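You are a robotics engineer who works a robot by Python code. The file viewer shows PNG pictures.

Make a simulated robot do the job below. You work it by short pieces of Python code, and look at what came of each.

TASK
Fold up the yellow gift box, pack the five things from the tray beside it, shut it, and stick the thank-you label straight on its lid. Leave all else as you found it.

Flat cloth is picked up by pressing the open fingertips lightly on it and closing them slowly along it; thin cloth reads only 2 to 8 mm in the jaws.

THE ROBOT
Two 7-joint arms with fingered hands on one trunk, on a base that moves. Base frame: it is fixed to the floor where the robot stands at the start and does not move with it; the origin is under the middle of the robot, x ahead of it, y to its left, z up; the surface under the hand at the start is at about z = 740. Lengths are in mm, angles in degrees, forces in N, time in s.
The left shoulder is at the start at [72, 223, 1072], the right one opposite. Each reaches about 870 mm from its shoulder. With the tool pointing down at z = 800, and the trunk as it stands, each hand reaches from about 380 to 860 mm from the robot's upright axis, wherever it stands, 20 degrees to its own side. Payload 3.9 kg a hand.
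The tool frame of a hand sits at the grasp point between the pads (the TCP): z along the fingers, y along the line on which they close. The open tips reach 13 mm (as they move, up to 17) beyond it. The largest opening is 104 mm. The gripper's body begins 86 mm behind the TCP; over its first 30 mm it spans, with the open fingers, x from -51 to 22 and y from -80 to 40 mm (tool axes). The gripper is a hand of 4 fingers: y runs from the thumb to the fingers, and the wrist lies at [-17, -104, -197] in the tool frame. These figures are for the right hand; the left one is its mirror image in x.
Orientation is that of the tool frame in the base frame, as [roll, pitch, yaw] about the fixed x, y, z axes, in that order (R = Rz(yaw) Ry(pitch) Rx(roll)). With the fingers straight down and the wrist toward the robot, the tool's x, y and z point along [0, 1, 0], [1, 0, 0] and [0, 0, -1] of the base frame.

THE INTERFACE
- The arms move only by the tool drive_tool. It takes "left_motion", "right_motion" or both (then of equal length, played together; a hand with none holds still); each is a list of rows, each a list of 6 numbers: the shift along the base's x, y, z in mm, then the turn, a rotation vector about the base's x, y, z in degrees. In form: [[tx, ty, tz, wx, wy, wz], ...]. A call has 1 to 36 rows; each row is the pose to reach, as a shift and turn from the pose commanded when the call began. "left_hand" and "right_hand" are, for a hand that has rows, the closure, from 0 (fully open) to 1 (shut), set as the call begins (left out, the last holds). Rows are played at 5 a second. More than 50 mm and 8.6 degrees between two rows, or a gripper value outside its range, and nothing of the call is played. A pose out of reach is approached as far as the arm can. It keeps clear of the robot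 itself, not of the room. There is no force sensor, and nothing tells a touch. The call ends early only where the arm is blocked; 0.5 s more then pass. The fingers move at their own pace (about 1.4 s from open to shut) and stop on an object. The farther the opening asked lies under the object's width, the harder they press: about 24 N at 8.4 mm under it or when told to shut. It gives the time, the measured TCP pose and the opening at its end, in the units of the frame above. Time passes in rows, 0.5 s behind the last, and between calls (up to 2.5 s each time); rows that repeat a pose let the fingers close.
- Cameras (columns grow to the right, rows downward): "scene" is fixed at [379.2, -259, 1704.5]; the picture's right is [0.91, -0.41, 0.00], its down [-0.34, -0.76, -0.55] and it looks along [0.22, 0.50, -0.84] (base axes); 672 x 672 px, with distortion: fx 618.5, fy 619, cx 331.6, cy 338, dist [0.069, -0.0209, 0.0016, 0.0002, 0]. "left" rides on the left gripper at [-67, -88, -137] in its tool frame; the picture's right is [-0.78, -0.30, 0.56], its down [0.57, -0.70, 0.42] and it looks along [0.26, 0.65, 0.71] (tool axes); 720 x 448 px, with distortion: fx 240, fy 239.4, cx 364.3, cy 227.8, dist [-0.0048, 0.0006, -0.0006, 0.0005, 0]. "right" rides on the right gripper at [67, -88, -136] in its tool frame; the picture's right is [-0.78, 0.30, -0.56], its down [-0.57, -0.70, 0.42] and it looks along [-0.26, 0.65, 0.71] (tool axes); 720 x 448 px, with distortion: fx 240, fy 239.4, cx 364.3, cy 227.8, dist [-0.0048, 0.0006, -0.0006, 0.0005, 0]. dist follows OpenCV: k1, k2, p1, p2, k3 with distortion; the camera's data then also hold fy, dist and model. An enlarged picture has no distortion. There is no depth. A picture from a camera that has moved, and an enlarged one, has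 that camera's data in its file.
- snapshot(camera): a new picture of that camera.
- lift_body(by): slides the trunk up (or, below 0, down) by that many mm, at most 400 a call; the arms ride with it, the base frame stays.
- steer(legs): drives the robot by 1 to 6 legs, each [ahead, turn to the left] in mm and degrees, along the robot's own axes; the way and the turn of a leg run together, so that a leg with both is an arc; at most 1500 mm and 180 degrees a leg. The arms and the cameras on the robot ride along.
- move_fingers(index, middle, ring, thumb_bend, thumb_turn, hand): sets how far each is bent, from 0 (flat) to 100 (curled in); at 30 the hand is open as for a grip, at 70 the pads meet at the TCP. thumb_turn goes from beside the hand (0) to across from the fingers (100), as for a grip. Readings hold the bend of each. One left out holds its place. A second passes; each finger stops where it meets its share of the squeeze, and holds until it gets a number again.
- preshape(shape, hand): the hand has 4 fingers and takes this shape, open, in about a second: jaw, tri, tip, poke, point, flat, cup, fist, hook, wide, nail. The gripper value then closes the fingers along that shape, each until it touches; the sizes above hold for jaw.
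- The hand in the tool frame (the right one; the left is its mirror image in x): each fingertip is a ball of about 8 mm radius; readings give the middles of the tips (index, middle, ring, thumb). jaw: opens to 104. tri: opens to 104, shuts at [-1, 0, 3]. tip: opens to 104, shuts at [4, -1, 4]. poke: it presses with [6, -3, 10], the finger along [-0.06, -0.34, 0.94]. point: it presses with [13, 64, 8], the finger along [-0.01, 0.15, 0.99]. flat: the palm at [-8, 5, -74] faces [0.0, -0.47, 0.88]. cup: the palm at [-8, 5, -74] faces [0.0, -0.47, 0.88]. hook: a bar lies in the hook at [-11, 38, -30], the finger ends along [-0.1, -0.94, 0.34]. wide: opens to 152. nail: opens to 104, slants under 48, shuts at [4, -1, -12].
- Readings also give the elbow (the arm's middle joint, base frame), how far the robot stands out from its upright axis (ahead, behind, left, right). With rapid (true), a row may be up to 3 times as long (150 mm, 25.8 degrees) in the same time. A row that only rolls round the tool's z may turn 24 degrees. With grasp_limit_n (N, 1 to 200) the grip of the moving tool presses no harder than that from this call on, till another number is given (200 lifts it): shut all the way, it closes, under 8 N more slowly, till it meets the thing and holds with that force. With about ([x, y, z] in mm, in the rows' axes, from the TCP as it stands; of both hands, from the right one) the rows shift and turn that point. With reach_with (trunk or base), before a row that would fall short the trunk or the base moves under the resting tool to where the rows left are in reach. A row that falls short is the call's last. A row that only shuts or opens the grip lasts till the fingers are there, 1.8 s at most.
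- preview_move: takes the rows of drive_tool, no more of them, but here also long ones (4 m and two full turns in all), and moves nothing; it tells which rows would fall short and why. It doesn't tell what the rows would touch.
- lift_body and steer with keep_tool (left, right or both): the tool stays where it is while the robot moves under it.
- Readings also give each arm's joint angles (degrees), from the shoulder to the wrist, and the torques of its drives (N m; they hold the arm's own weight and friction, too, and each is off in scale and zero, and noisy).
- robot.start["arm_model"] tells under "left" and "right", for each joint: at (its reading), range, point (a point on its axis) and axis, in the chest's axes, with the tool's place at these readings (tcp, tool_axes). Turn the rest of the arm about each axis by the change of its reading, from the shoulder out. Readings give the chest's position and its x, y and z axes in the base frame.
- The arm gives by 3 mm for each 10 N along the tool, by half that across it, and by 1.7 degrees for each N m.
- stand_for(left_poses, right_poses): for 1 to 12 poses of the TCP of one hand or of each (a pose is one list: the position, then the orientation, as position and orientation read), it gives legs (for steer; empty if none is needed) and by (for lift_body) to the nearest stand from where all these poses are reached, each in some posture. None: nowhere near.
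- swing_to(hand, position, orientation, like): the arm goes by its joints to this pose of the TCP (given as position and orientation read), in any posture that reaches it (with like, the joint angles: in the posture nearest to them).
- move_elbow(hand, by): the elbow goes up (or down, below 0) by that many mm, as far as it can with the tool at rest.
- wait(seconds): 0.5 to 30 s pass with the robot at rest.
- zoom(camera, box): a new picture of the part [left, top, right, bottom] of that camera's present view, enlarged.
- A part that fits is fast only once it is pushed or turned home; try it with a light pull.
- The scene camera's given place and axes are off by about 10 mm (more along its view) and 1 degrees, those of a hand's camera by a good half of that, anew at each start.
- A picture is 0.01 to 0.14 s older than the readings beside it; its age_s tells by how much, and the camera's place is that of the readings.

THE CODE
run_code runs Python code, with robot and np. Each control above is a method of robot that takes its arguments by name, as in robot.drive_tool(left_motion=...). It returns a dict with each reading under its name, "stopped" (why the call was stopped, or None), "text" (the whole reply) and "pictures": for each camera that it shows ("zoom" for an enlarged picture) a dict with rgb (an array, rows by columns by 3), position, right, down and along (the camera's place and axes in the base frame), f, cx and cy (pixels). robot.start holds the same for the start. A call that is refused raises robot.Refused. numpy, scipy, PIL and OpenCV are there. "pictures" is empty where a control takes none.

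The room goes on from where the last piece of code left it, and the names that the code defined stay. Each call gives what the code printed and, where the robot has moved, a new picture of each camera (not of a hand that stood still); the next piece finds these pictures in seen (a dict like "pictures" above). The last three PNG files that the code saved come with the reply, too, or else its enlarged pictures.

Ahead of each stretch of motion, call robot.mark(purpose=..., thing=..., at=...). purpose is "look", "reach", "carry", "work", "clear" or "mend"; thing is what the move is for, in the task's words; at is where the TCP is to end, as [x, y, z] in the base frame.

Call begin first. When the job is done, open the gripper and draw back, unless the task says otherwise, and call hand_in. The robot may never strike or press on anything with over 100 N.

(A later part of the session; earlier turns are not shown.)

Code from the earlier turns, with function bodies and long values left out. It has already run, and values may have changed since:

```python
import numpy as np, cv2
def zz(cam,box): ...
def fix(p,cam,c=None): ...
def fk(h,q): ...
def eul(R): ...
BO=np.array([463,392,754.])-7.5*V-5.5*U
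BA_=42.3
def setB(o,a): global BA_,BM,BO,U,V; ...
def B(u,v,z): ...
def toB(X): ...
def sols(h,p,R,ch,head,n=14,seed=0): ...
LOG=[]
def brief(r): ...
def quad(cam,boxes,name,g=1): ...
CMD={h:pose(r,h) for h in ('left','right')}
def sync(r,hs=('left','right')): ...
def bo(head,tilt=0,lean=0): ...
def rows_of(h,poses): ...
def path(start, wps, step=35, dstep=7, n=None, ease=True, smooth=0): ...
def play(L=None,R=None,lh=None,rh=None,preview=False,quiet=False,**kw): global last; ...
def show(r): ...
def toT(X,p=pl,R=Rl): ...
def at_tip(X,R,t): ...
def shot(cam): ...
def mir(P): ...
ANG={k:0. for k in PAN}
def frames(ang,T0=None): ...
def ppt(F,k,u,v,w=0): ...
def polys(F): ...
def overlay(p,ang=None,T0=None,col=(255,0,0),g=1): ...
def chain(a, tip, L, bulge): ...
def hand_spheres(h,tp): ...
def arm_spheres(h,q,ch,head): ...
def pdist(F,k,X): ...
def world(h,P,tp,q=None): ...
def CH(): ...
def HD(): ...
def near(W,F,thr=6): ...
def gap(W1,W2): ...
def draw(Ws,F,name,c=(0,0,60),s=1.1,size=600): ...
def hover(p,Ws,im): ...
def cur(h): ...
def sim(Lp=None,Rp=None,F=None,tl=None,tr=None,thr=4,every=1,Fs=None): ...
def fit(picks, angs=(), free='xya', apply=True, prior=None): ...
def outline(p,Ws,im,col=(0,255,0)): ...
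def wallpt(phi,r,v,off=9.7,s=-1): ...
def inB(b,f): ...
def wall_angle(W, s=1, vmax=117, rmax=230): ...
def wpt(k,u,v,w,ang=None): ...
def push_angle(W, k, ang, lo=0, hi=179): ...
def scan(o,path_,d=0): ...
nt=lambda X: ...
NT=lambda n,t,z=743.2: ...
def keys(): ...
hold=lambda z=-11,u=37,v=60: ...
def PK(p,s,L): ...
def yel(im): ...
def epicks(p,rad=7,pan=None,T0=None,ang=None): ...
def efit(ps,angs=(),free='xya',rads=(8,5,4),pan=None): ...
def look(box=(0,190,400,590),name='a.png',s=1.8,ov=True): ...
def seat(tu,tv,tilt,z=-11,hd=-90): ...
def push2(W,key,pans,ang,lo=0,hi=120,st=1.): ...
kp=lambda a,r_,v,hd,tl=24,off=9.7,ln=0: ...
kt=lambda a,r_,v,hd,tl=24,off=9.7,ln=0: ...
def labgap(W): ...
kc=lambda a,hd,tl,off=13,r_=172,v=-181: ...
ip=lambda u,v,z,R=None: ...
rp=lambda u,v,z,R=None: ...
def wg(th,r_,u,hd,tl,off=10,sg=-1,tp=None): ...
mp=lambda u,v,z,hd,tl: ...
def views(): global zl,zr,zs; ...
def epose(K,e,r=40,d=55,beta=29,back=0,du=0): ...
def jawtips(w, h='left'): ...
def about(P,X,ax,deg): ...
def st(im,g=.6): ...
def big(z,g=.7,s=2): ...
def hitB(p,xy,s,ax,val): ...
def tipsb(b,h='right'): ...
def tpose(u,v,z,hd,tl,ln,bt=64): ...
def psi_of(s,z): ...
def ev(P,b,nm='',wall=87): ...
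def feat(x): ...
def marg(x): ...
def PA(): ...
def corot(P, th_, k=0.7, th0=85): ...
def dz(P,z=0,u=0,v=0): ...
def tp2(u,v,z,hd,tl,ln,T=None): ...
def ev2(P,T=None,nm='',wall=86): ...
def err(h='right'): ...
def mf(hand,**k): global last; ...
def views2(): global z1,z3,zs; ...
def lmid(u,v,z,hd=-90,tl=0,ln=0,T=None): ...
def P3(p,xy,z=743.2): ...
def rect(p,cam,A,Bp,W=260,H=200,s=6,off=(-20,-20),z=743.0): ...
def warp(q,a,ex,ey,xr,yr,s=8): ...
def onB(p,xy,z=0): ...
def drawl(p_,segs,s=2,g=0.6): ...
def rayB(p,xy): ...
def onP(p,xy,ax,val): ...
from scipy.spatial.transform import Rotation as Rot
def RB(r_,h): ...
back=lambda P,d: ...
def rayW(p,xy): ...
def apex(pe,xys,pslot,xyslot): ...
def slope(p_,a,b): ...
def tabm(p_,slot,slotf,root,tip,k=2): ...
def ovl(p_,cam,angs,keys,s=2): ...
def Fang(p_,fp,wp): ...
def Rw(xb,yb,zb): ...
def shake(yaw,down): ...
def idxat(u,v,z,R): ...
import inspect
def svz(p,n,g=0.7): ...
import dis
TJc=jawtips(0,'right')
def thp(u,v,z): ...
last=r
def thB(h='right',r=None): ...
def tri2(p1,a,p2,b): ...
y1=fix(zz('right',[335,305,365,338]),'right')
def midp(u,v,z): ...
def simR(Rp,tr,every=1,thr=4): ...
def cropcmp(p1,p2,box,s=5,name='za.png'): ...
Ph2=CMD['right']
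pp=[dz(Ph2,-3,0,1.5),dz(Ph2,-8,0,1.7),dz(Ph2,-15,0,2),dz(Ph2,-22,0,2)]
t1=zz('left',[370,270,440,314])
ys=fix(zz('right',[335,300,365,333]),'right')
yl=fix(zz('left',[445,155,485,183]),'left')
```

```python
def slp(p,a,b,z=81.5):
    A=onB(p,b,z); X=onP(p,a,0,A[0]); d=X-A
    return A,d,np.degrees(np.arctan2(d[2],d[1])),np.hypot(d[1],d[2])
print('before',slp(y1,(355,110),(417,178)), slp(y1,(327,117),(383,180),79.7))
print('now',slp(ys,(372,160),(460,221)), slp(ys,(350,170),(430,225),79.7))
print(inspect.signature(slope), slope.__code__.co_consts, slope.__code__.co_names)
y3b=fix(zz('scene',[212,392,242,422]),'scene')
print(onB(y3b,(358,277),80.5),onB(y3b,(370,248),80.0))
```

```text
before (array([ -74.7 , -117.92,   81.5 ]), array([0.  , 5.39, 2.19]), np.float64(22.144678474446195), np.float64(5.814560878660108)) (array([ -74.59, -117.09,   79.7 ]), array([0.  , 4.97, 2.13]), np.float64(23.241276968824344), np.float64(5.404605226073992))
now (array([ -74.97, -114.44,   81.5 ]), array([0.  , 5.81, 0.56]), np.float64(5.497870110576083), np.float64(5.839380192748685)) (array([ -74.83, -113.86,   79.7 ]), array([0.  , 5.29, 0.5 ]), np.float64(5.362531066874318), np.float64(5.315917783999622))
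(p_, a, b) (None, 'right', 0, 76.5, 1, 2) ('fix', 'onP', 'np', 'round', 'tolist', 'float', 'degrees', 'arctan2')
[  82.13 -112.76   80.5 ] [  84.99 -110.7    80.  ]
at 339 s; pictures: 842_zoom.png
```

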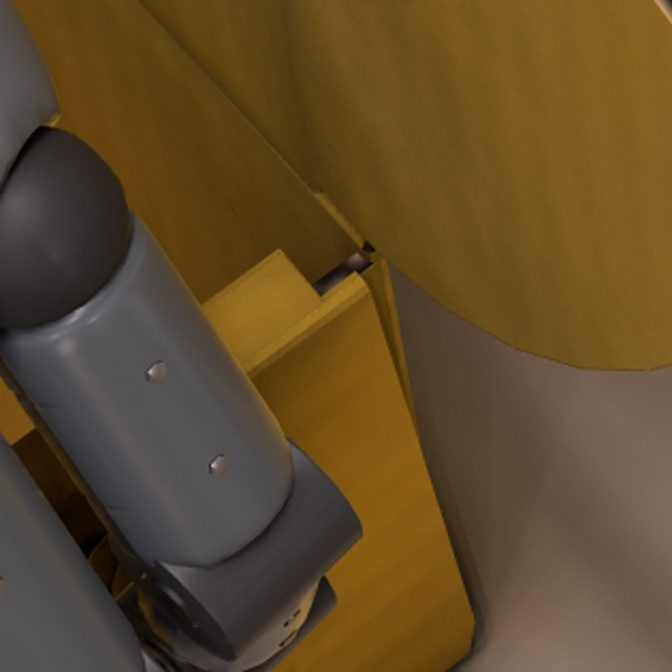

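```python
Lc1=CMD['left']
robot.mark(purpose='work',thing='right double wall of the gift box: ease the pinch to test the tabs',at=[float(x) for x in dz(Lc1,7,0,-2.5)[0]])
play(L=[dz(Lc1,1,0,-1),dz(Lc1,3,0,-2),dz(Lc1,5,0,-2.5),dz(Lc1,7,0,-2.5)],R=path(CMD['right'],[dz(CMD['right'],0,0,0.7)],n=4),lh=0.89)
svz(zz('left',[430,230,520,300]),'za.png',0.55); ys=fix(zz('right',[330,295,370,338]),'right'); svz(ys,'zb.png',0.5)
svz(zz('left',[330,250,440,330]),'zc.png')
```

```text
t=340.6 stopped=None base=[-190.6, 167.4, 15.5] chest=[-196.1, 168.8, 1143.1]
 left B[  17.88 -105.83   62.2 ] w=18.1 bend=[64.0, 63.0, 63.0, 62.0, 100.0] q=[43, 15, -45, 87, 62, -65, -32] elbow=[24.7, 487.9, 952.5]
 right B[ -53.   -108.62   90.3 ] w=0.0 bend=[70.0, 71.0, 71.0, 74.0, 100.0] q=[1, 31, -39, 132, -10, -78, 49] elbow=[-2.1, -151.0, 884.7]
   left err [-0.2   1.09  1.2 ] [-0.09 -0.21  0.16] tips [[10.4, -123.1, 59.7], [30.0, -122.0, 60.0], [49.9, -120.5, 65.3], [17.0, -88.9, 58.8]]
   right err [-0.34  0.38  9.78] [ 0.3  -0.7   0.23] tips [[-47.7, -102.2, 86.8], [-48.7, -119.7, 87.7], [-49.1, -138.5, 90.8], [-53.3, -109.4, 89.6]]
at 341 s; pictures: scene, left, za.png, zb.png, zc.png
```

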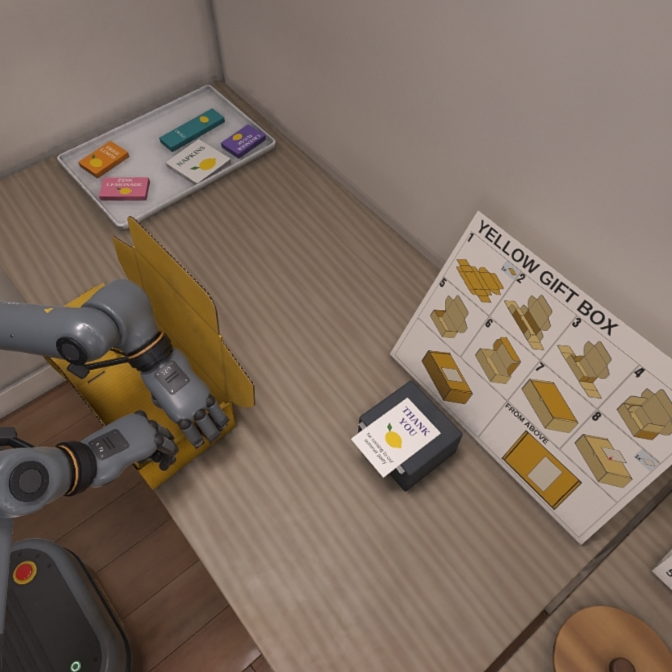

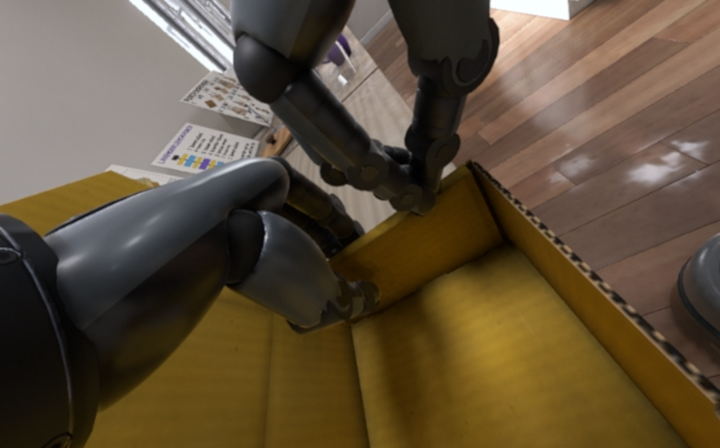

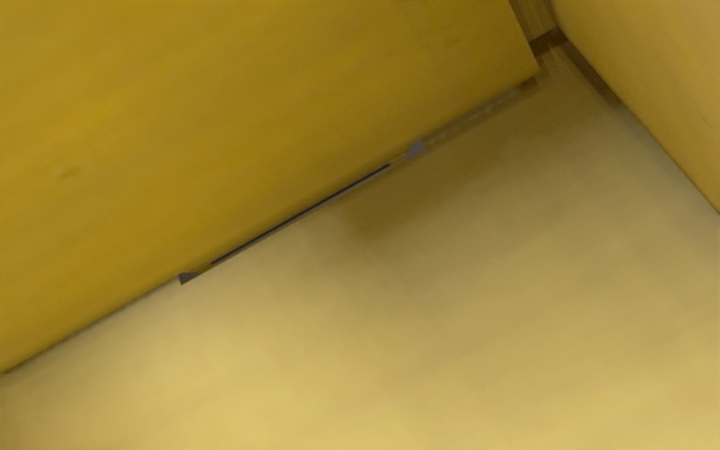

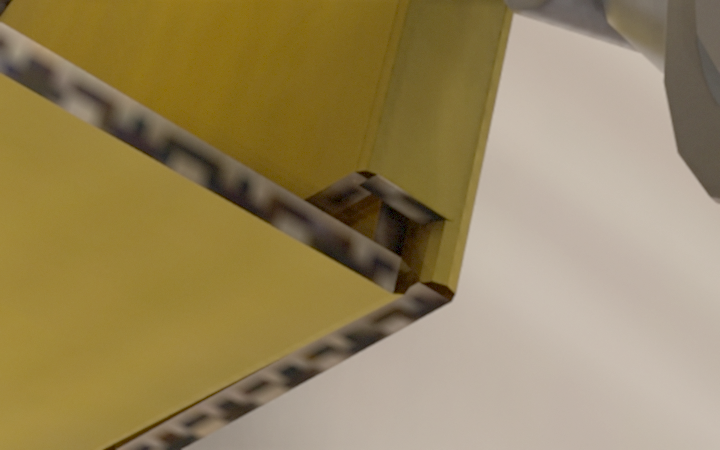

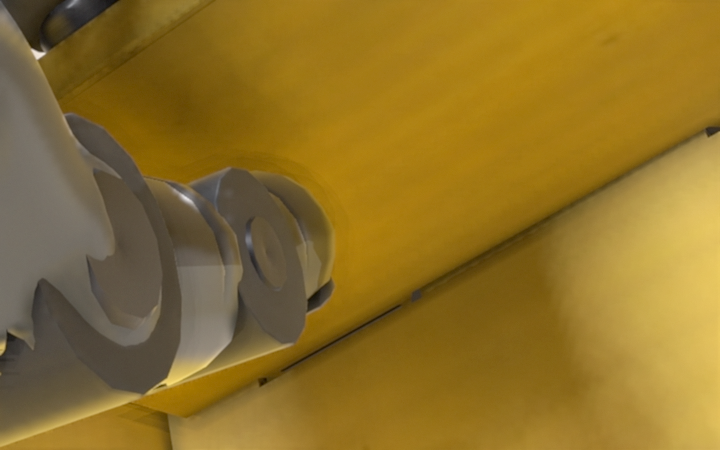

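```python
print('now',slp(ys,(375,177),(451,220),80.5))
Pp=CMD['right']
robot.mark(purpose='clear',thing='right double wall of the gift box',at=[float(x) for x in dz(Pp,24,0,0)[0]])
play(R=[dz(Pp,z) for z in (3,6,8,10,12,16,22)])
svz(zz('left',[430,230,520,300]),'za.png',0.55); ys=fix(zz('right',[320,300,360,343]),'right'); svz(ys,'zb.png',0.5)
svz(zz('scene',[205,385,255,435]),'zc.png',0.6)
```

```text
now (array([ -74.22, -114.77,   80.5 ]), array([ 0.  ,  5.93, -0.26]), np.float64(-2.495437471755013), np.float64(5.934285742149102))
t=343.0 stopped=None base=[-190.6, 167.3, 15.5] chest=[-192.9, 170.0, 1143.3]
 left B[  18.54 -105.71   59.3 ] w=18.0 bend=[64.0, 63.0, 64.0, 63.0, 100.0] q=[43, 15, -45, 87, 62, -65, -32] elbow=[24.7, 487.9, 952.5]
 right B[ -50.85 -108.42  103.2 ] w=0.0 bend=[71.0, 71.0, 71.0, 74.0, 100.0] q=[2, 31, -38, 133, -8, -81, 48] elbow=[4.6, -148.7, 888.7]
   left err [ 0.46  1.2  -1.7 ] [-0.    0.    0.16] tips [[11.0, -123.0, 56.8], [30.6, -121.9, 57.0], [50.1, -119.5, 62.3], [17.7, -88.8, 55.9]]
   right err [1.8  0.58 0.68] [0.1  0.   0.14] tips [[-45.6, -102.0, 99.6], [-47.5, -119.7, 100.7], [-47.0, -138.3, 103.8], [-52.1, -109.3, 102.1]]
at 343 s; pictures: scene, right, za.png, zb.png, zc.png
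```

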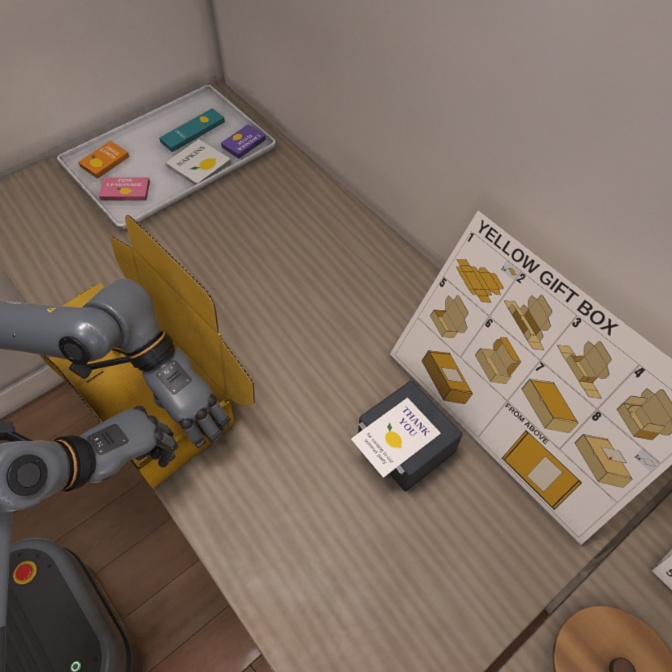

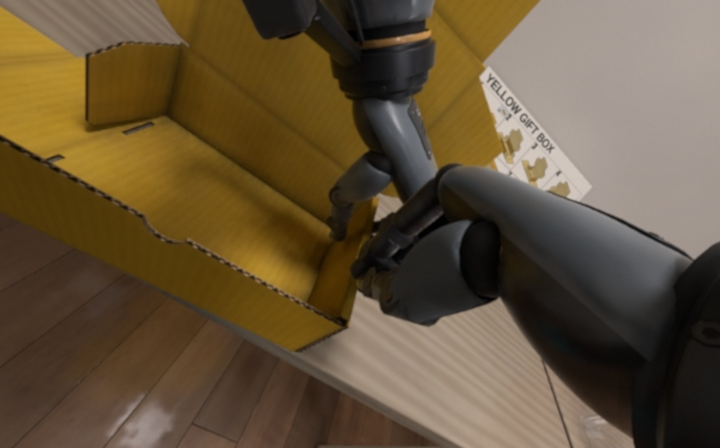

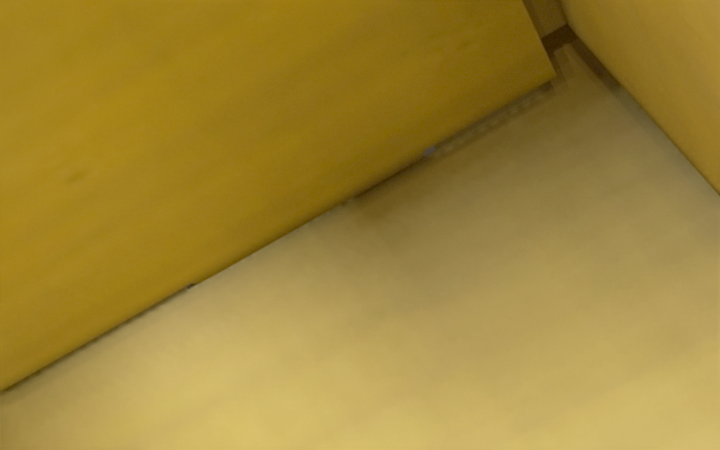

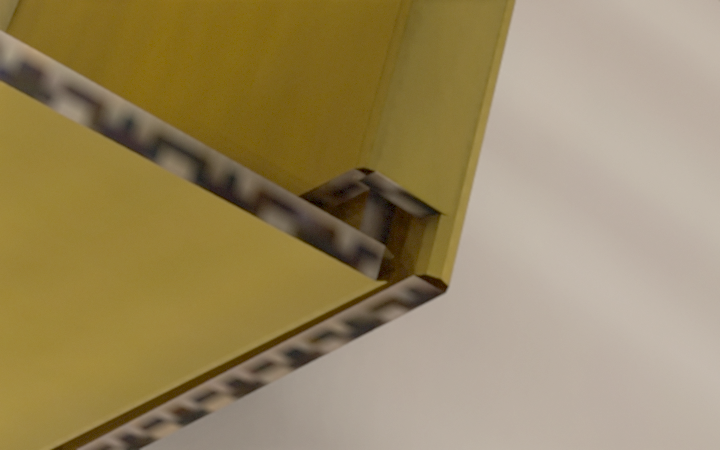

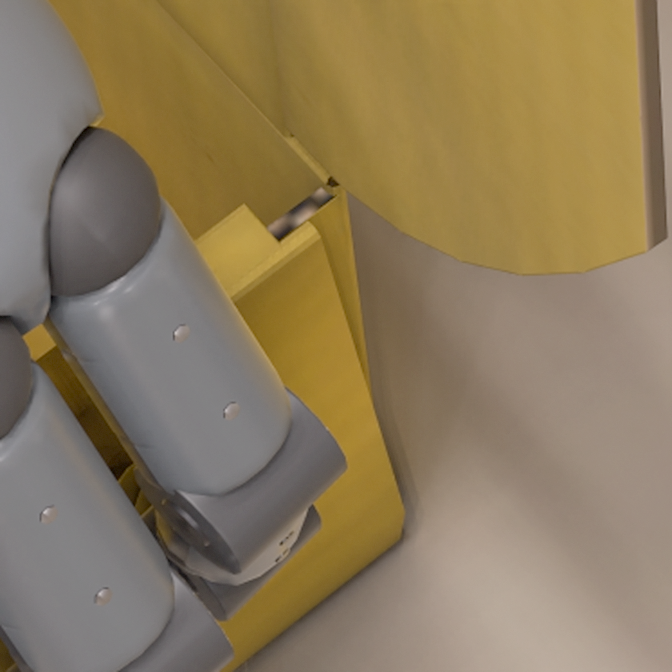

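```python
print('now',slp(ys,(371,172),(446,214),80.5))
ANG.update(F=89.5,K=86,sR=89.3,pR=90,iR=89,eRF=90,eRB=90,eLB=84)
ps=shot('scene'); pr=shot('right'); pl=shot('left')
res=efit([ps,pr,pl],angs=('K','F','eLB','eLF'),free='xya')
print(res)
print(ANG, nt(BO), BA_)
look()
```

```text
now (array([ -71.58, -113.52,   80.5 ]), array([ 0.  ,  6.07, -0.23]), np.float64(-2.175092537357435), np.float64(6.072651110253101))
n,t [383.5 217.9] head 3.5 zrp [0. 0. 0.] {'K': 85.1, 'F': 89.8, 'eLB': 82.3, 'eLF': -7.4} med res 1.33 {'base': 30, 'F': 35, 'K': 5, 'lid': 14, 'tuck': 23, 'eLF': 5, 'eRF': 22, 'eRB': 10, 'dL': 9, 'dR': 19, 'sL': 4, 'sR': 16, 'iR': 28, 'eLB': 6, 'iL': 4}
None
{'base': 0.0, 'F': np.float64(89.80827180946301), 'K': np.float64(85.14395201509198), 'lid': 0, 'tuck': 0.0, 'eLF': np.float64(-7.425913384601147), 'eRF': 90, 'eLB': np.float64(82.28193035945955), 'eRB': 90, 'dL': 0, 'dR': 0, 'sL': 0.0, 'pL': 0.0, 'iL': 0.0, 'sR': 89.3, 'pR': 90, 'iR': 89} (383, 218) 17.797561777199295
at 343 s; pictures: a.png
```

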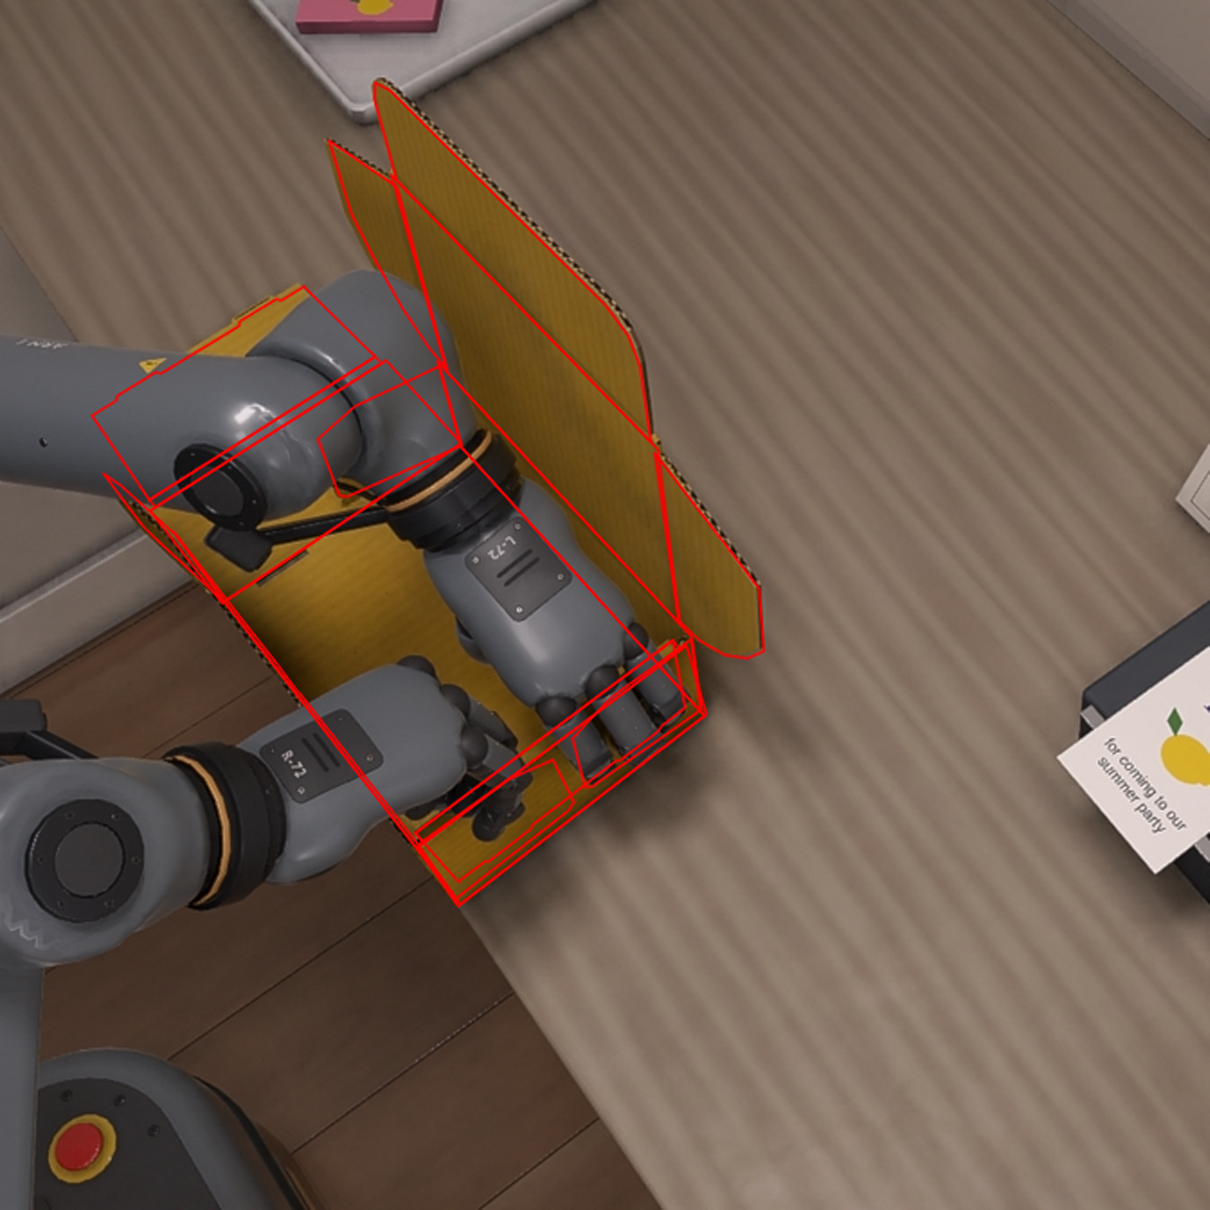

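```python
dis.dis(wg)
for j in robot.start['arm_model']['left']['joints'] if 'joints' in robot.start['arm_model']['left'] else []: print(j['range'])
print(robot.start['arm_model']['left'].keys() if isinstance(robot.start['arm_model']['left'],dict) else type(robot.start['arm_model']['left']))
for i,l in enumerate(LOG[25:62]):
    p=np.array(l['right_position']); R=Rot.from_euler('xyz',l['right_orientation'],degrees=True).as_matrix()
    T=[np.round(toB(p+R@np.array(t))).tolist() for t in l['right_fingertips']]
    Rb=BM.T@R
    print(i+25,l['time_s'],l['right_shape'],l['right_bend'],'mid',T[1],'ring',T[2],'z',np.round(Rb[:,2],2).tolist(),'y',np.round(Rb[:,1],2).tolist())
```

```text
3           RESUME                   0

  4           LOAD_GLOBAL              0 (np)
              LOAD_ATTR                3 (radians + NULL|self)
              LOAD_FAST                0 (th)
              CALL                     1
              STORE_FAST               8 (a)
              LOAD_GLOBAL              5 (B + NULL)
              LOAD_FAST_LOAD_FAST     38 (u, sg)
              LOAD_CONST               1 (120)
              LOAD_FAST                1 (r_)
              LOAD_GLOBAL              0 (np)
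              LOAD_ATTR                7 (cos + NULL|self)
              LOAD_FAST                8 (a)
              CALL                     1
              BINARY_OP                5 (*)
              BINARY_OP                0 (+)
              LOAD_FAST                5 (off)
              LOAD_GLOBAL              0 (np)
              LOAD_ATTR                9 (sin + NULL|self)
              LOAD_FAST                8 (a)
              CALL                     1
              BINARY_OP                5 (*)
              BINARY_OP                0 (+)
              BINARY_OP                5 (*)
              LOAD_FAST                1 (r_)
              LOAD_GLOBAL              0 (np)
              LOAD_ATTR                9 (sin + NULL|self)
              LOAD_FAST                8 (a)
              CALL                     1
              BINARY_OP                5 (*)
              LOAD_FAST                5 (off)
              LOAD_GLOBAL              0 (np)
              LOAD_ATTR                7 (cos + NULL|self)
              LOAD_FAST                8 (a)
              CALL                     1
              BINARY_OP                5 (*)
              BINARY_OP               10 (-)
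              CALL                     3
              STORE_FAST               9 (X)

  5           LOAD_GLOBAL             11 (at_tip + NULL)
              LOAD_FAST                9 (X)
              LOAD_GLOBAL             13 (bo + NULL)
              LOAD_FAST                6 (sg)
              UNARY_NEGATIVE
              LOAD_FAST                3 (hd)
              BINARY_OP                5 (*)
              LOAD_FAST                4 (tl)
              CALL                     2
              LOAD_FAST                7 (tp)
              POP_JUMP_IF_NOT_NONE    10 (to L1)
              LOAD_GLOBAL             14 (JM)
              CALL                     3
              RETURN_VALUE
      L1:     LOAD_FAST                7 (tp)
              CALL                     3
              RETURN_VALUE
dict_keys(['at', 'range', 'point', 'axis', 'slides', 'tcp', 'tool_axes'])
25 95.3 wide [14.0, 20.0, 13.0, 0.0, 96.0] mid [50.0, 28.0, 8.0] ring [66.0, 7.0, 14.0] z [-0.06, 0.02, -1.0] y [0.88, 0.47, -0.05]
26 96.9 fingers [18.0, 21.0, 17.0, 0.0, 96.0] mid [47.0, 27.0, 8.0] ring [60.0, 6.0, 5.0] z [-0.06, 0.02, -1.0] y [0.88, 0.47, -0.04]
27 98.7 fingers [20.0, 21.0, 18.0, 0.0, 96.0] mid [45.0, 26.0, 9.0] ring [58.0, 5.0, 5.0] z [-0.06, 0.02, -1.0] y [0.88, 0.47, -0.04]
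28 100.9 fingers [20.0, 21.0, 18.0, 0.0, 96.0] mid [45.0, 26.0, 9.0] ring [58.0, 5.0, 5.0] z [-0.05, 0.02, -1.0] y [0.88, 0.47, -0.04]
29 105.3 fingers [20.0, 21.0, 18.0, 0.0, 96.0] mid [45.0, 26.0, 9.0] ring [58.0, 5.0, 5.0] z [-0.05, 0.02, -1.0] y [0.88, 0.47, -0.04]
30 109.5 fingers [25.0, 23.0, 25.0, 0.0, 96.0] mid [69.0, -93.0, 108.0] ring [94.0, -93.0, 102.0] z [0.01, -0.05, -1.0] y [-0.19, 0.98, -0.05]
31 122.6 fingers [25.0, 23.0, 25.0, 0.0, 96.0] mid [-68.0, -91.0, 177.0] ring [-46.0, -103.0, 171.0] z [-0.01, -0.05, -1.0] y [0.27, 0.96, -0.05]
32 125.3 fingers [25.0, 23.0, 25.0, 0.0, 96.0] mid [-68.0, -91.0, 177.0] ring [-46.0, -103.0, 171.0] z [-0.01, -0.05, -1.0] y [0.27, 0.96, -0.05]
33 129.6 fingers [25.0, 23.0, 25.0, 0.0, 96.0] mid [-67.0, -91.0, 177.0] ring [-45.0, -103.0, 171.0] z [-0.02, -0.04, -1.0] y [0.28, 0.96, -0.05]
34 132.5 wide [13.0, 16.0, 12.0, 0.0, 96.0] mid [-202.0, -59.0, 44.0] ring [-176.0, -53.0, 47.0] z [0.0, 0.0, -1.0] y [-0.19, 0.98, -0.0]
35 134.9 wide [13.0, 16.0, 7.0, 0.0, 96.0] mid [-76.0, -62.0, 27.0] ring [-49.0, -57.0, 38.0] z [0.03, 0.05, -1.0] y [0.04, 1.0, 0.05]
36 137.4 wide [13.0, 16.0, 13.0, 0.0, 96.0] mid [-165.0, -129.0, 40.0] ring [-138.0, -129.0, 44.0] z [0.0, -0.0, -1.0] y [-0.01, 1.0, -0.0]
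37 141.5 wide [14.0, 16.0, 12.0, 0.0, 96.0] mid [-40.0, -75.0, 14.0] ring [-14.0, -75.0, 17.0] z [0.01, -0.0, -1.0] y [0.02, 1.0, -0.0]
38 145.8 wide [13.0, 16.0, 12.0, 0.0, 96.0] mid [104.0, -262.0, 60.0] ring [125.0, -278.0, 63.0] z [0.14, 0.19, -0.97] y [0.56, 0.79, 0.24]
39 149.0 flat [0.0, 0.0, 0.0, 70.0, 0.0] mid [200.0, -178.0, 30.0] ring [211.0, -205.0, 31.0] z [0.31, 0.27, -0.91] y [0.69, 0.6, 0.41]
40 152.2 flat [0.0, 0.0, 0.0, 70.0, 0.0] mid [115.0, -109.0, 143.0] ring [141.0, -122.0, 144.0] z [0.07, 0.4, -0.91] y [0.14, 0.9, 0.41]
41 155.5 flat [0.0, 0.0, 0.0, 70.0, 0.0] mid [114.0, -108.0, 140.0] ring [140.0, -122.0, 141.0] z [0.06, 0.4, -0.91] y [0.14, 0.9, 0.41]
42 160.7 fingers [0.0, 0.0, 0.0, 7.0, 91.0] mid [246.0, -158.0, 34.0] ring [262.0, -182.0, 38.0] z [0.03, 0.04, -1.0] y [0.64, 0.77, 0.05]
43 163.1 fingers [0.0, 0.0, 0.0, 7.0, 91.0] mid [81.0, -125.0, 162.0] ring [109.0, -134.0, 163.0] z [-0.01, 0.4, -0.92] y [-0.01, 0.92, 0.4]
44 165.0 fingers [0.0, 0.0, 0.0, 7.0, 91.0] mid [72.0, -125.0, 164.0] ring [99.0, -134.0, 165.0] z [-0.01, 0.41, -0.91] y [-0.01, 0.91, 0.41]
45 167.0 fingers [0.0, 0.0, 0.0, 7.0, 91.0] mid [106.0, -132.0, 143.0] ring [133.0, -142.0, 145.0] z [0.01, 0.31, -0.95] y [0.03, 0.95, 0.31]
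46 169.3 fingers [0.0, 0.0, 0.0, 7.0, 91.0] mid [58.0, -129.0, 165.0] ring [85.0, -137.0, 166.0] z [-0.0, 0.41, -0.91] y [-0.01, 0.91, 0.41]
47 170.6 fingers [0.0, 0.0, 0.0, 7.0, 91.0] mid [85.0, -140.0, 139.0] ring [112.0, -150.0, 141.0] z [0.01, 0.29, -0.96] y [0.04, 0.95, 0.29]
48 173.5 fingers [30.0, 30.0, 30.0, 47.0, 100.0] mid [66.0, -179.0, 25.0] ring [89.0, -179.0, 29.0] z [0.0, -0.01, -1.0] y [0.04, 1.0, -0.01]
49 176.6 fingers [31.0, 30.0, 30.0, 48.0, 100.0] mid [-31.0, -68.0, 13.0] ring [-8.0, -69.0, 16.0] z [0.0, -0.01, -1.0] y [0.03, 1.0, -0.01]
50 179.9 fingers [31.0, 30.0, 28.0, 65.0, 100.0] mid [-140.0, -263.0, -39.0] ring [-118.0, -272.0, -34.0] z [0.2, 0.77, -0.6] y [0.15, 0.59, 0.8]
51 183.4 fingers [30.0, 31.0, 28.0, 65.0, 100.0] mid [-73.0, -133.0, 145.0] ring [-48.0, -135.0, 150.0] z [0.04, 0.87, -0.5] y [0.02, 0.5, 0.87]
52 186.7 fingers [32.0, 29.0, 28.0, 65.0, 100.0] mid [-67.0, -54.0, 92.0] ring [-43.0, -54.0, 96.0] z [0.03, 0.33, -0.94] y [0.03, 0.94, 0.33]
53 189.2 fingers [28.0, 31.0, 28.0, 65.0, 100.0] mid [-67.0, -63.0, 105.0] ring [-43.0, -64.0, 110.0] z [0.02, 0.44, -0.9] y [0.03, 0.9, 0.44]
54 193.0 fingers [30.0, 30.0, 28.0, 65.0, 100.0] mid [-72.0, -199.0, 123.0] ring [-47.0, -202.0, 126.0] z [0.04, 0.81, -0.59] y [0.02, 0.59, 0.81]
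55 195.8 fingers [30.0, 30.0, 28.0, 65.0, 100.0] mid [-72.0, -199.0, 123.0] ring [-47.0, -202.0, 126.0] z [0.03, 0.81, -0.59] y [0.02, 0.59, 0.81]
56 198.1 fingers [30.0, 30.0, 28.0, 65.0, 100.0] mid [-72.0, -200.0, 123.0] ring [-47.0, -202.0, 126.0] z [0.03, 0.81, -0.59] y [0.02, 0.59, 0.81]
57 199.8 fingers [30.0, 30.0, 28.0, 65.0, 100.0] mid [-73.0, -199.0, 123.0] ring [-47.0, -202.0, 126.0] z [0.04, 0.81, -0.59] y [0.02, 0.59, 0.81]
58 201.2 fingers [30.0, 30.0, 28.0, 65.0, 100.0] mid [-73.0, -199.0, 123.0] ring [-47.0, -202.0, 126.0] z [0.04, 0.81, -0.59] y [0.02, 0.59, 0.81]
59 203.3 fingers [30.0, 29.0, 28.0, 48.0, 100.0] mid [-62.0, -64.0, 117.0] ring [-37.0, -65.0, 120.0] z [-0.0, 0.58, -0.82] y [-0.0, 0.82, 0.58]
60 205.0 fingers [32.0, 29.0, 28.0, 65.0, 100.0] mid [-62.0, -50.0, 95.0] ring [-37.0, -51.0, 99.0] z [0.02, 0.3, -0.95] y [-0.0, 0.95, 0.3]
61 208.3 fingers [30.0, 30.0, 28.0, 65.0, 100.0] mid [-162.0, -175.0, 88.0] ring [-150.0, -177.0, 111.0] z [0.44, 0.82, -0.37] y [-0.64, 0.58, 0.52]
at 343 s; pictures: none, as the robot has not moved
```

```python
print(robot.start['arm_model']['left']['range'])
TL=np.array(last['left_fingertips']); print(TL)
W=world('left',CMD['left'],TL); print(type(W),len(W),[np.shape(w) for w in W])
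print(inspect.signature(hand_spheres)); 
Xs,rs,Ns=hand_spheres('left',TL) if True else None
for n in sorted(set(Ns)):
    m=[i for i,k in enumerate(Ns) if k==n]; print(n,len(m),np.round(Xs[m].min(0)),np.round(Xs[m].max(0)),np.round(rs[m].max(),1))
```

```text
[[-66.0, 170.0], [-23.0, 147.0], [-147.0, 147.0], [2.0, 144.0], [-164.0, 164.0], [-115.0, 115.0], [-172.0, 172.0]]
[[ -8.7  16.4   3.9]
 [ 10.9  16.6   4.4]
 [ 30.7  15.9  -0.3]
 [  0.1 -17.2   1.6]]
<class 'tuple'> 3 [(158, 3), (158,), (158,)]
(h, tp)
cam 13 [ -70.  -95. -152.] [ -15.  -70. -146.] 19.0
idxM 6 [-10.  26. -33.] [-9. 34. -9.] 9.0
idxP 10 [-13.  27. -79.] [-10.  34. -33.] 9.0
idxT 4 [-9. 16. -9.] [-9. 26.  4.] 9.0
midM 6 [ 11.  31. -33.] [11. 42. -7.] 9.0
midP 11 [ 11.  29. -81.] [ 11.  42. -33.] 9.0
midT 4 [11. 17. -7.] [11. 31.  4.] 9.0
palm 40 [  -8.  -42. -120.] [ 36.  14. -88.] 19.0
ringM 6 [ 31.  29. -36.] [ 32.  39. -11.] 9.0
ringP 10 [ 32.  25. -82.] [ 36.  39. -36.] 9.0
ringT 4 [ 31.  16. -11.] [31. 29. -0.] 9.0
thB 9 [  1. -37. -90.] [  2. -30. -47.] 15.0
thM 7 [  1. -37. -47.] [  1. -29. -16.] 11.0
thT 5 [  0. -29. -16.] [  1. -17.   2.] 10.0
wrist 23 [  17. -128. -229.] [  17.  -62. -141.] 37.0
at 343 s; pictures: none, as the robot has not moved
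```

```python
RLe=bo(-90,12,0)
def earpose(phi,r,z=17,R=RLe,tp=TL,pen=0.0):
    a=np.radians(phi); d=np.array([np.sin(a),np.cos(a)]); m=np.array([np.cos(a),-np.sin(a)])
    Xs,rs,Ns=hand_spheres('left',tp); O=(BM.T@R@Xs.T).T
    al=r+O[:,:2]@d; h=z+O[:,2]
    top_=np.interp(al,[0,50,75],[77.5,75,62])
    dd=np.hypot(np.maximum(0,np.maximum(al-75,-al)),np.maximum(0,h-top_))
    ok=dd<rs
    lead=O[:,:2]@m+np.sqrt(np.maximum(rs**2-dd**2,0))
    i=np.argmax(np.where(ok,lead,-1e9)); s=lead[i]+1-pen
    p=np.array([-79,117])+r*d-s*m
    return (B(p[0],p[1],z),R),Ns[i],al[i],h[i]
E=[]
for phi,r in [(-16,76),(0,75),(22,70),(45,63),(68,52),(90,44),(112,42),(135,40),(155,33),(171,29)]:
    P,n,al,h=earpose(phi,r); E.append(P); print(phi,np.round(toB(P[0])),n,round(al),round(h))
L0=CMD['left']; Lm=(np.array(last['left_position']),L0[1])
eb=toB(E[0][0])
wl=[dz(L0,12,0,-3),dz(L0,48,0,-2),(B(-40,20,118),bo(-90,9)),(B(eb[0]-4,eb[1]-22,104),RLe),(B(eb[0]-3,eb[1],62),RLe),E[0]]
pl_=path(L0,wl,step=36,smooth=1)
R0=CMD['right']; RF=bo(0,6,0)
wr=[dz(R0,6),(B(-74,-50,112),RF),(B(-78,-35,92),RF),(B(-78.5,-35,66),RF)]
prr=[R0]*4+path(R0,wr,step=24,smooth=1)
print(len(pl_),len(prr))
sim(pl_,prr,tl=TL,tr=jawtips(42,'right'))
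```

```text
-16 [-135.  180.   17.] ringP 47 79
0 [-123.  192.   17.] ringP 52 74
22 [-101.  201.   17.] ringP 54 61
45 [-73. 200.  17.] ringP 64 61
68 [-50. 183.  17.] ringP 71 61
90 [-35. 161.  17.] midP 55 58
112 [-26. 137.  17.] idxP 42 56
135 [-25. 114.  17.] idxP 51 56
155 [-38. 100.  17.] idxP 52 56
171 [-50.  92.  17.] idxP 46 75
15 11
0 gap (3.3, 'idxP', 'midP')  L {'eRB/ringT': 3.8, 'sR/idxT': 2.5, 'sR/midT': 1.9, 'sR/ringT': -0.2, 'pR/ringT': 2.8} R {'F/thT': 1.8, 'sR/thT': 3.0, 'pR/thT': 1.0, 'iR/thT': 1.7}
1 gap (2.6, 'idxP', 'midP')  L {'sR/idxT': 2.4, 'sR/midT': 2.3, 'pR/idxT': 2.0, 'pR/midT': 1.8} R {'F/thT': 1.8, 'sR/thT': 3.0, 'pR/thT': 1.0, 'iR/thT': 1.7}
2 gap (-5.0, 'idxP', 'midP')  L {} R {'F/thT': 1.8, 'sR/thT': 3.0, 'pR/thT': 1.0, 'iR/thT': 1.7}
3 gap (1.2, 'idxP', 'idxP')  L {} R {'F/thT': 1.8, 'sR/thT': 3.0, 'pR/thT': 1.0, 'iR/thT': 1.7}
4 gap (23.0, 'midP', 'idxP')  L {} R {}
5 gap (33.2, 'midP', 'idxP')  L {} R {}
6 gap (39.6, 'midP', 'idxP')  L {} R {}
7 gap (49.2, 'midP', 'idxP')  L {} R {}
8 gap (66.6, 'midP', 'palm')  L {} R {}
9 gap (68.5, 'idxP', 'cam')  L {} R {}
10 gap (79.9, 'idxP', 'cam')  L {} R {}
11 gap (100.9, 'idxP', 'cam')  L {} R {}
12 gap (121.3, 'idxP', 'cam')  L {} R {}
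13 gap (137.4, 'idxP', 'cam')  L {} R {}
14 gap (145.2, 'idxP', 'cam')  L {} R {}
q {'left': array([ -7.25,  46.51, -12.06, 124.01,  85.43, -72.84, -60.76]), 'right': array([  6.12,  23.3 , -50.99, 125.6 , -15.5 , -84.93,  54.03])}
at 343 s; pictures: none, as the robot has not moved
```

```python
wl=[dz(L0,10,0,-3),dz(L0,48,0,-2),(B(-20,20,118),bo(-90,9)),(B(eb[0]-4,eb[1]-22,104),RLe),(B(eb[0]-3,eb[1],62),RLe),E[0]]
pl_=path(L0,wl,step=34,smooth=1)
wr=[dz(R0,6,-10),(B(-82,-100,114),RF),(B(-80,-50,112),RF),(B(-78.5,-35,94),RF),(B(-78.5,-35,66),RF)]
prr=path(R0,wr,n=len(pl_)-1,smooth=1)
sim(pl_[:3],prr[:3],tl=TL,tr=TJc); sim(pl_[3:],prr[3:],tl=TL,tr=jawtips(42,'right'))
play(L=pl_,R=prr,preview=True)
```

```text
0 gap (15.0, 'palm', 'midP')  L {'eRB/ringT': 3.8, 'sR/idxT': 2.6, 'sR/midT': 2.0, 'sR/ringT': -0.1, 'pR/ringT': 3.4} R {}
1 gap (22.1, 'idxP', 'midP')  L {'sR/idxT': 2.1, 'sR/midT': 2.0, 'pR/idxT': 1.9, 'pR/midT': 1.7} R {}
2 gap (21.9, 'idxP', 'midP')  L {} R {}
q {'left': array([ 43.18,  19.45, -41.58,  95.32,  64.34, -70.16, -28.14]), 'right': array([  2.28,  30.37, -39.83, 135.62,  -8.25, -84.83,  47.79])}
0 gap (10.4, 'idxP', 'midP')  L {} R {}
1 gap (16.6, 'idxP', 'idxP')  L {} R {}
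2 gap (28.7, 'idxP', 'idxP')  L {} R {}
3 gap (43.1, 'idxP', 'idxP')  L {} R {}
4 gap (52.2, 'midP', 'idxP')  L {} R {}
5 gap (67.4, 'midP', 'idxP')  L {} R {}
6 gap (88.2, 'idxP', 'cam')  L {} R {}
7 gap (86.6, 'idxP', 'cam')  L {} R {}
8 gap (93.0, 'idxP', 'cam')  L {} R {}
9 gap (107.7, 'idxP', 'cam')  L {} R {}
10 gap (124.6, 'idxP', 'cam')  L {} R {}
11 gap (137.8, 'idxP', 'cam')  L {} R {}
12 gap (145.2, 'idxP', 'cam')  L {} R {}
q {'left': array([ -7.21,  46.69, -12.15, 124.01,  85.54, -72.68, -60.75]), 'right': array([  6.33,  23.56, -51.14, 125.64, -15.34, -84.98,  54.32])}
every row is in reach
left fingertips at the last pose, as now bent (base frame): [[131.0, 419.0, 760.0], [149.0, 424.0, 760.0], [168.0, 432.0, 763.0], [128.0, 453.0, 755.0]]
right fingertips at the last pose, as now bent (base frame): [[256.0, 257.0, 805.0], [261.0, 239.0, 806.0], [267.0, 221.0, 809.0], [253.0, 247.0, 808.0]]
at 343 s; pictures: scene
```

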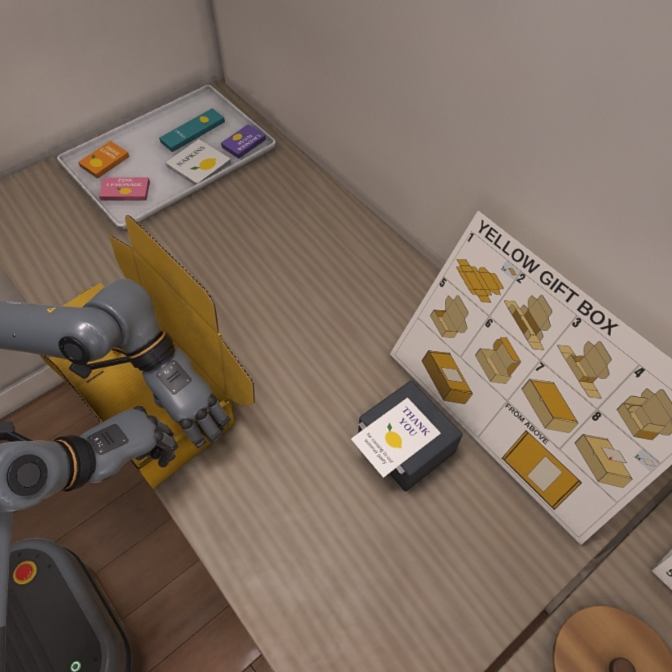

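```python
robot.mark(purpose='reach',thing='front left ear of the gift box (left hand), front wall (right hand)',at=[float(x) for x in pl_[-1][0]])
play(L=pl_[:4],R=prr[:4],quiet=True)
play(L=pl_[4:],R=prr[4:],rh=0.62)
look()
```

```text
t=347.8 stopped=None base=[-190.6, 167.3, 15.5] chest=[-193.1, 170.1, 1143.5]
 left B[-136.67  183.39   17.  ] w=18.0 bend=[64.0, 63.0, 64.0, 63.0, 100.0] q=[-7, 49, -12, 124, 87, -71, -61] elbow=[-248.3, 606.7, 943.4]
 right B[-77.74 -36.12  65.8 ] w=39.6 bend=[55.0, 55.0, 55.0, 54.0, 100.0] q=[6, 23, -51, 126, -15, -85, 54] elbow=[9.6, -103.1, 872.3]
   left err [-1.93  3.31  0.  ] [ 0.  -0.   0.1] tips [[-145.3, 166.5, 16.6], [-125.7, 167.3, 16.6], [-105.9, 168.0, 20.6], [-136.6, 199.9, 11.9]]
   right err [ 0.76 -1.12 -0.2 ] [0.1 0.1 0. ] tips [[-51.2, -27.8, 64.8], [-50.5, -46.6, 64.4], [-50.5, -68.5, 68.2], [-105.0, -36.2, 61.0]]
at 348 s; pictures: scene, right, left, a.png
```

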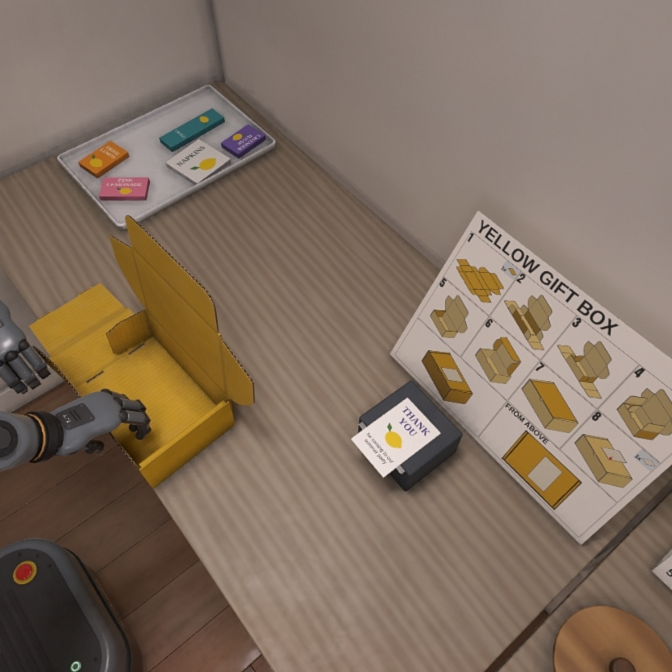

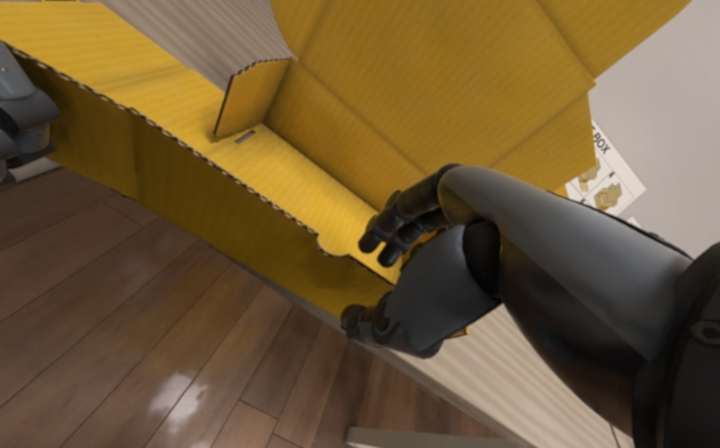

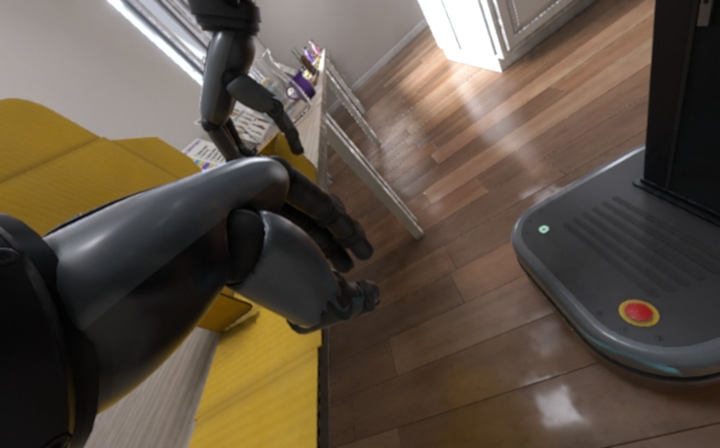

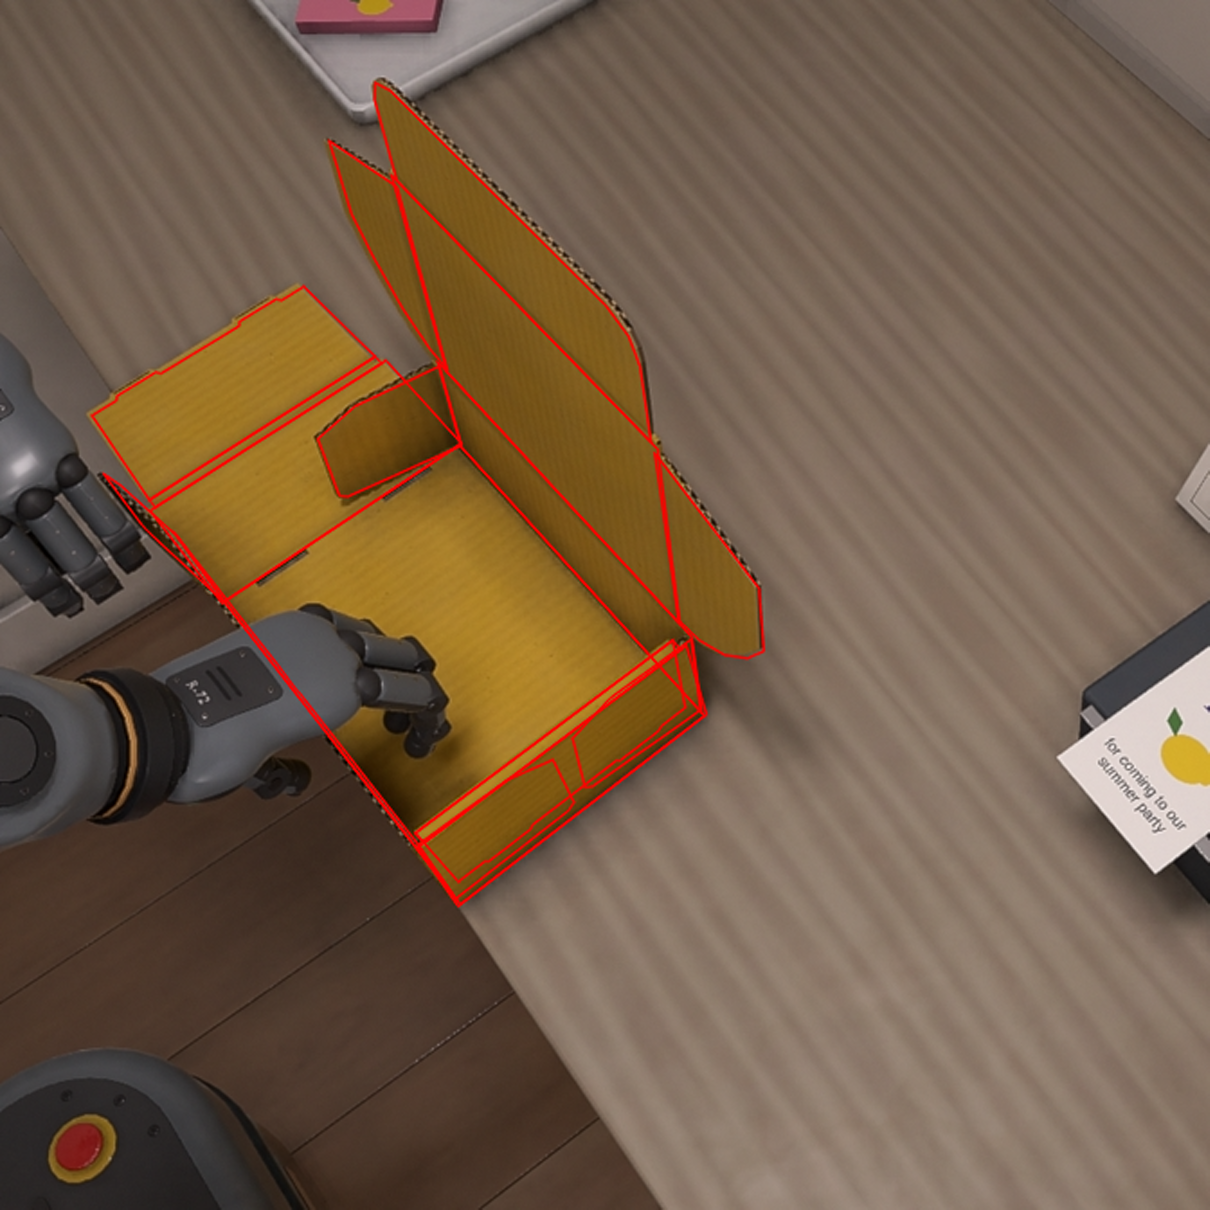

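```python
robot.mark(purpose='reach',thing='front wall of the gift box',at=[float(x) for x in CMD['right'][0]])
play(R=[CMD['right']],rh=1.0)
robot.mark(purpose='work',thing='front left ear of the gift box: fold it in',at=[float(x) for x in E[-2][0]])
sw=path(CMD['left'],E[1:-1],step=20,smooth=1)
print(len(sw))
play(L=sw,R=[dz(CMD['right'],-3)]*2)
look()
```

```text
t=349.5 stopped=None base=[-190.6, 167.3, 15.5] chest=[-193.0, 170.2, 1143.5]
 left B[-136.39  183.62   16.7 ] w=18.0 bend=[64.0, 63.0, 64.0, 63.0, 100.0] q=[-7, 49, -13, 124, 87, -71, -61] elbow=[-248.3, 606.7, 943.4]
 right B[-77.59 -35.96  65.7 ] w=3.2 bend=[71.0, 71.0, 70.0, 68.0, 100.0] q=[7, 23, -51, 126, -15, -85, 54] elbow=[9.6, -103.1, 872.3]
   left err [-1.64  3.54 -0.3 ] [ 0.  -0.   0.1] tips [[-145.1, 166.7, 16.3], [-125.5, 167.5, 16.3], [-105.7, 168.2, 20.3], [-136.3, 200.1, 11.6]]
   right err [ 0.91 -0.96 -0.3 ] [-0.   0.1  0. ] tips [[-72.2, -28.7, 63.1], [-72.8, -47.7, 62.8], [-72.6, -65.2, 63.8], [-86.1, -35.8, 63.1]]
12
t=352.4 stopped=None base=[-190.5, 167.4, 15.5] chest=[-195.0, 169.6, 1143.5]
 left B[-29.87 114.97  17.6 ] w=15.5 bend=[64.0, 67.0, 67.0, 63.0, 100.0] q=[15, 38, -23, 106, 82, -70, -55] elbow=[-132.8, 585.7, 925.0]
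 right B[-78.72 -45.37  64.1 ] w=0.7 bend=[70.0, 73.0, 73.0, 67.0, 100.0] q=[6, 24, -51, 126, -16, -86, 54] elbow=[4.9, -108.9, 875.1]
   left err [ 7.64 15.04  0.6 ] [-1.42  0.56  3.11] tips [[-37.6, 97.7, 17.7], [-18.2, 103.3, 17.4], [2.5, 103.0, 20.3], [-30.7, 131.3, 12.1]]
   right err [ -0.22 -10.37   1.1 ] [-1.    0.31 -1.1 ] tips [[-71.2, -38.6, 61.4], [-78.8, -56.5, 63.8], [-81.7, -74.3, 66.2], [-90.5, -44.6, 60.7]]
at 352 s; pictures: scene, right, left, a.png
```

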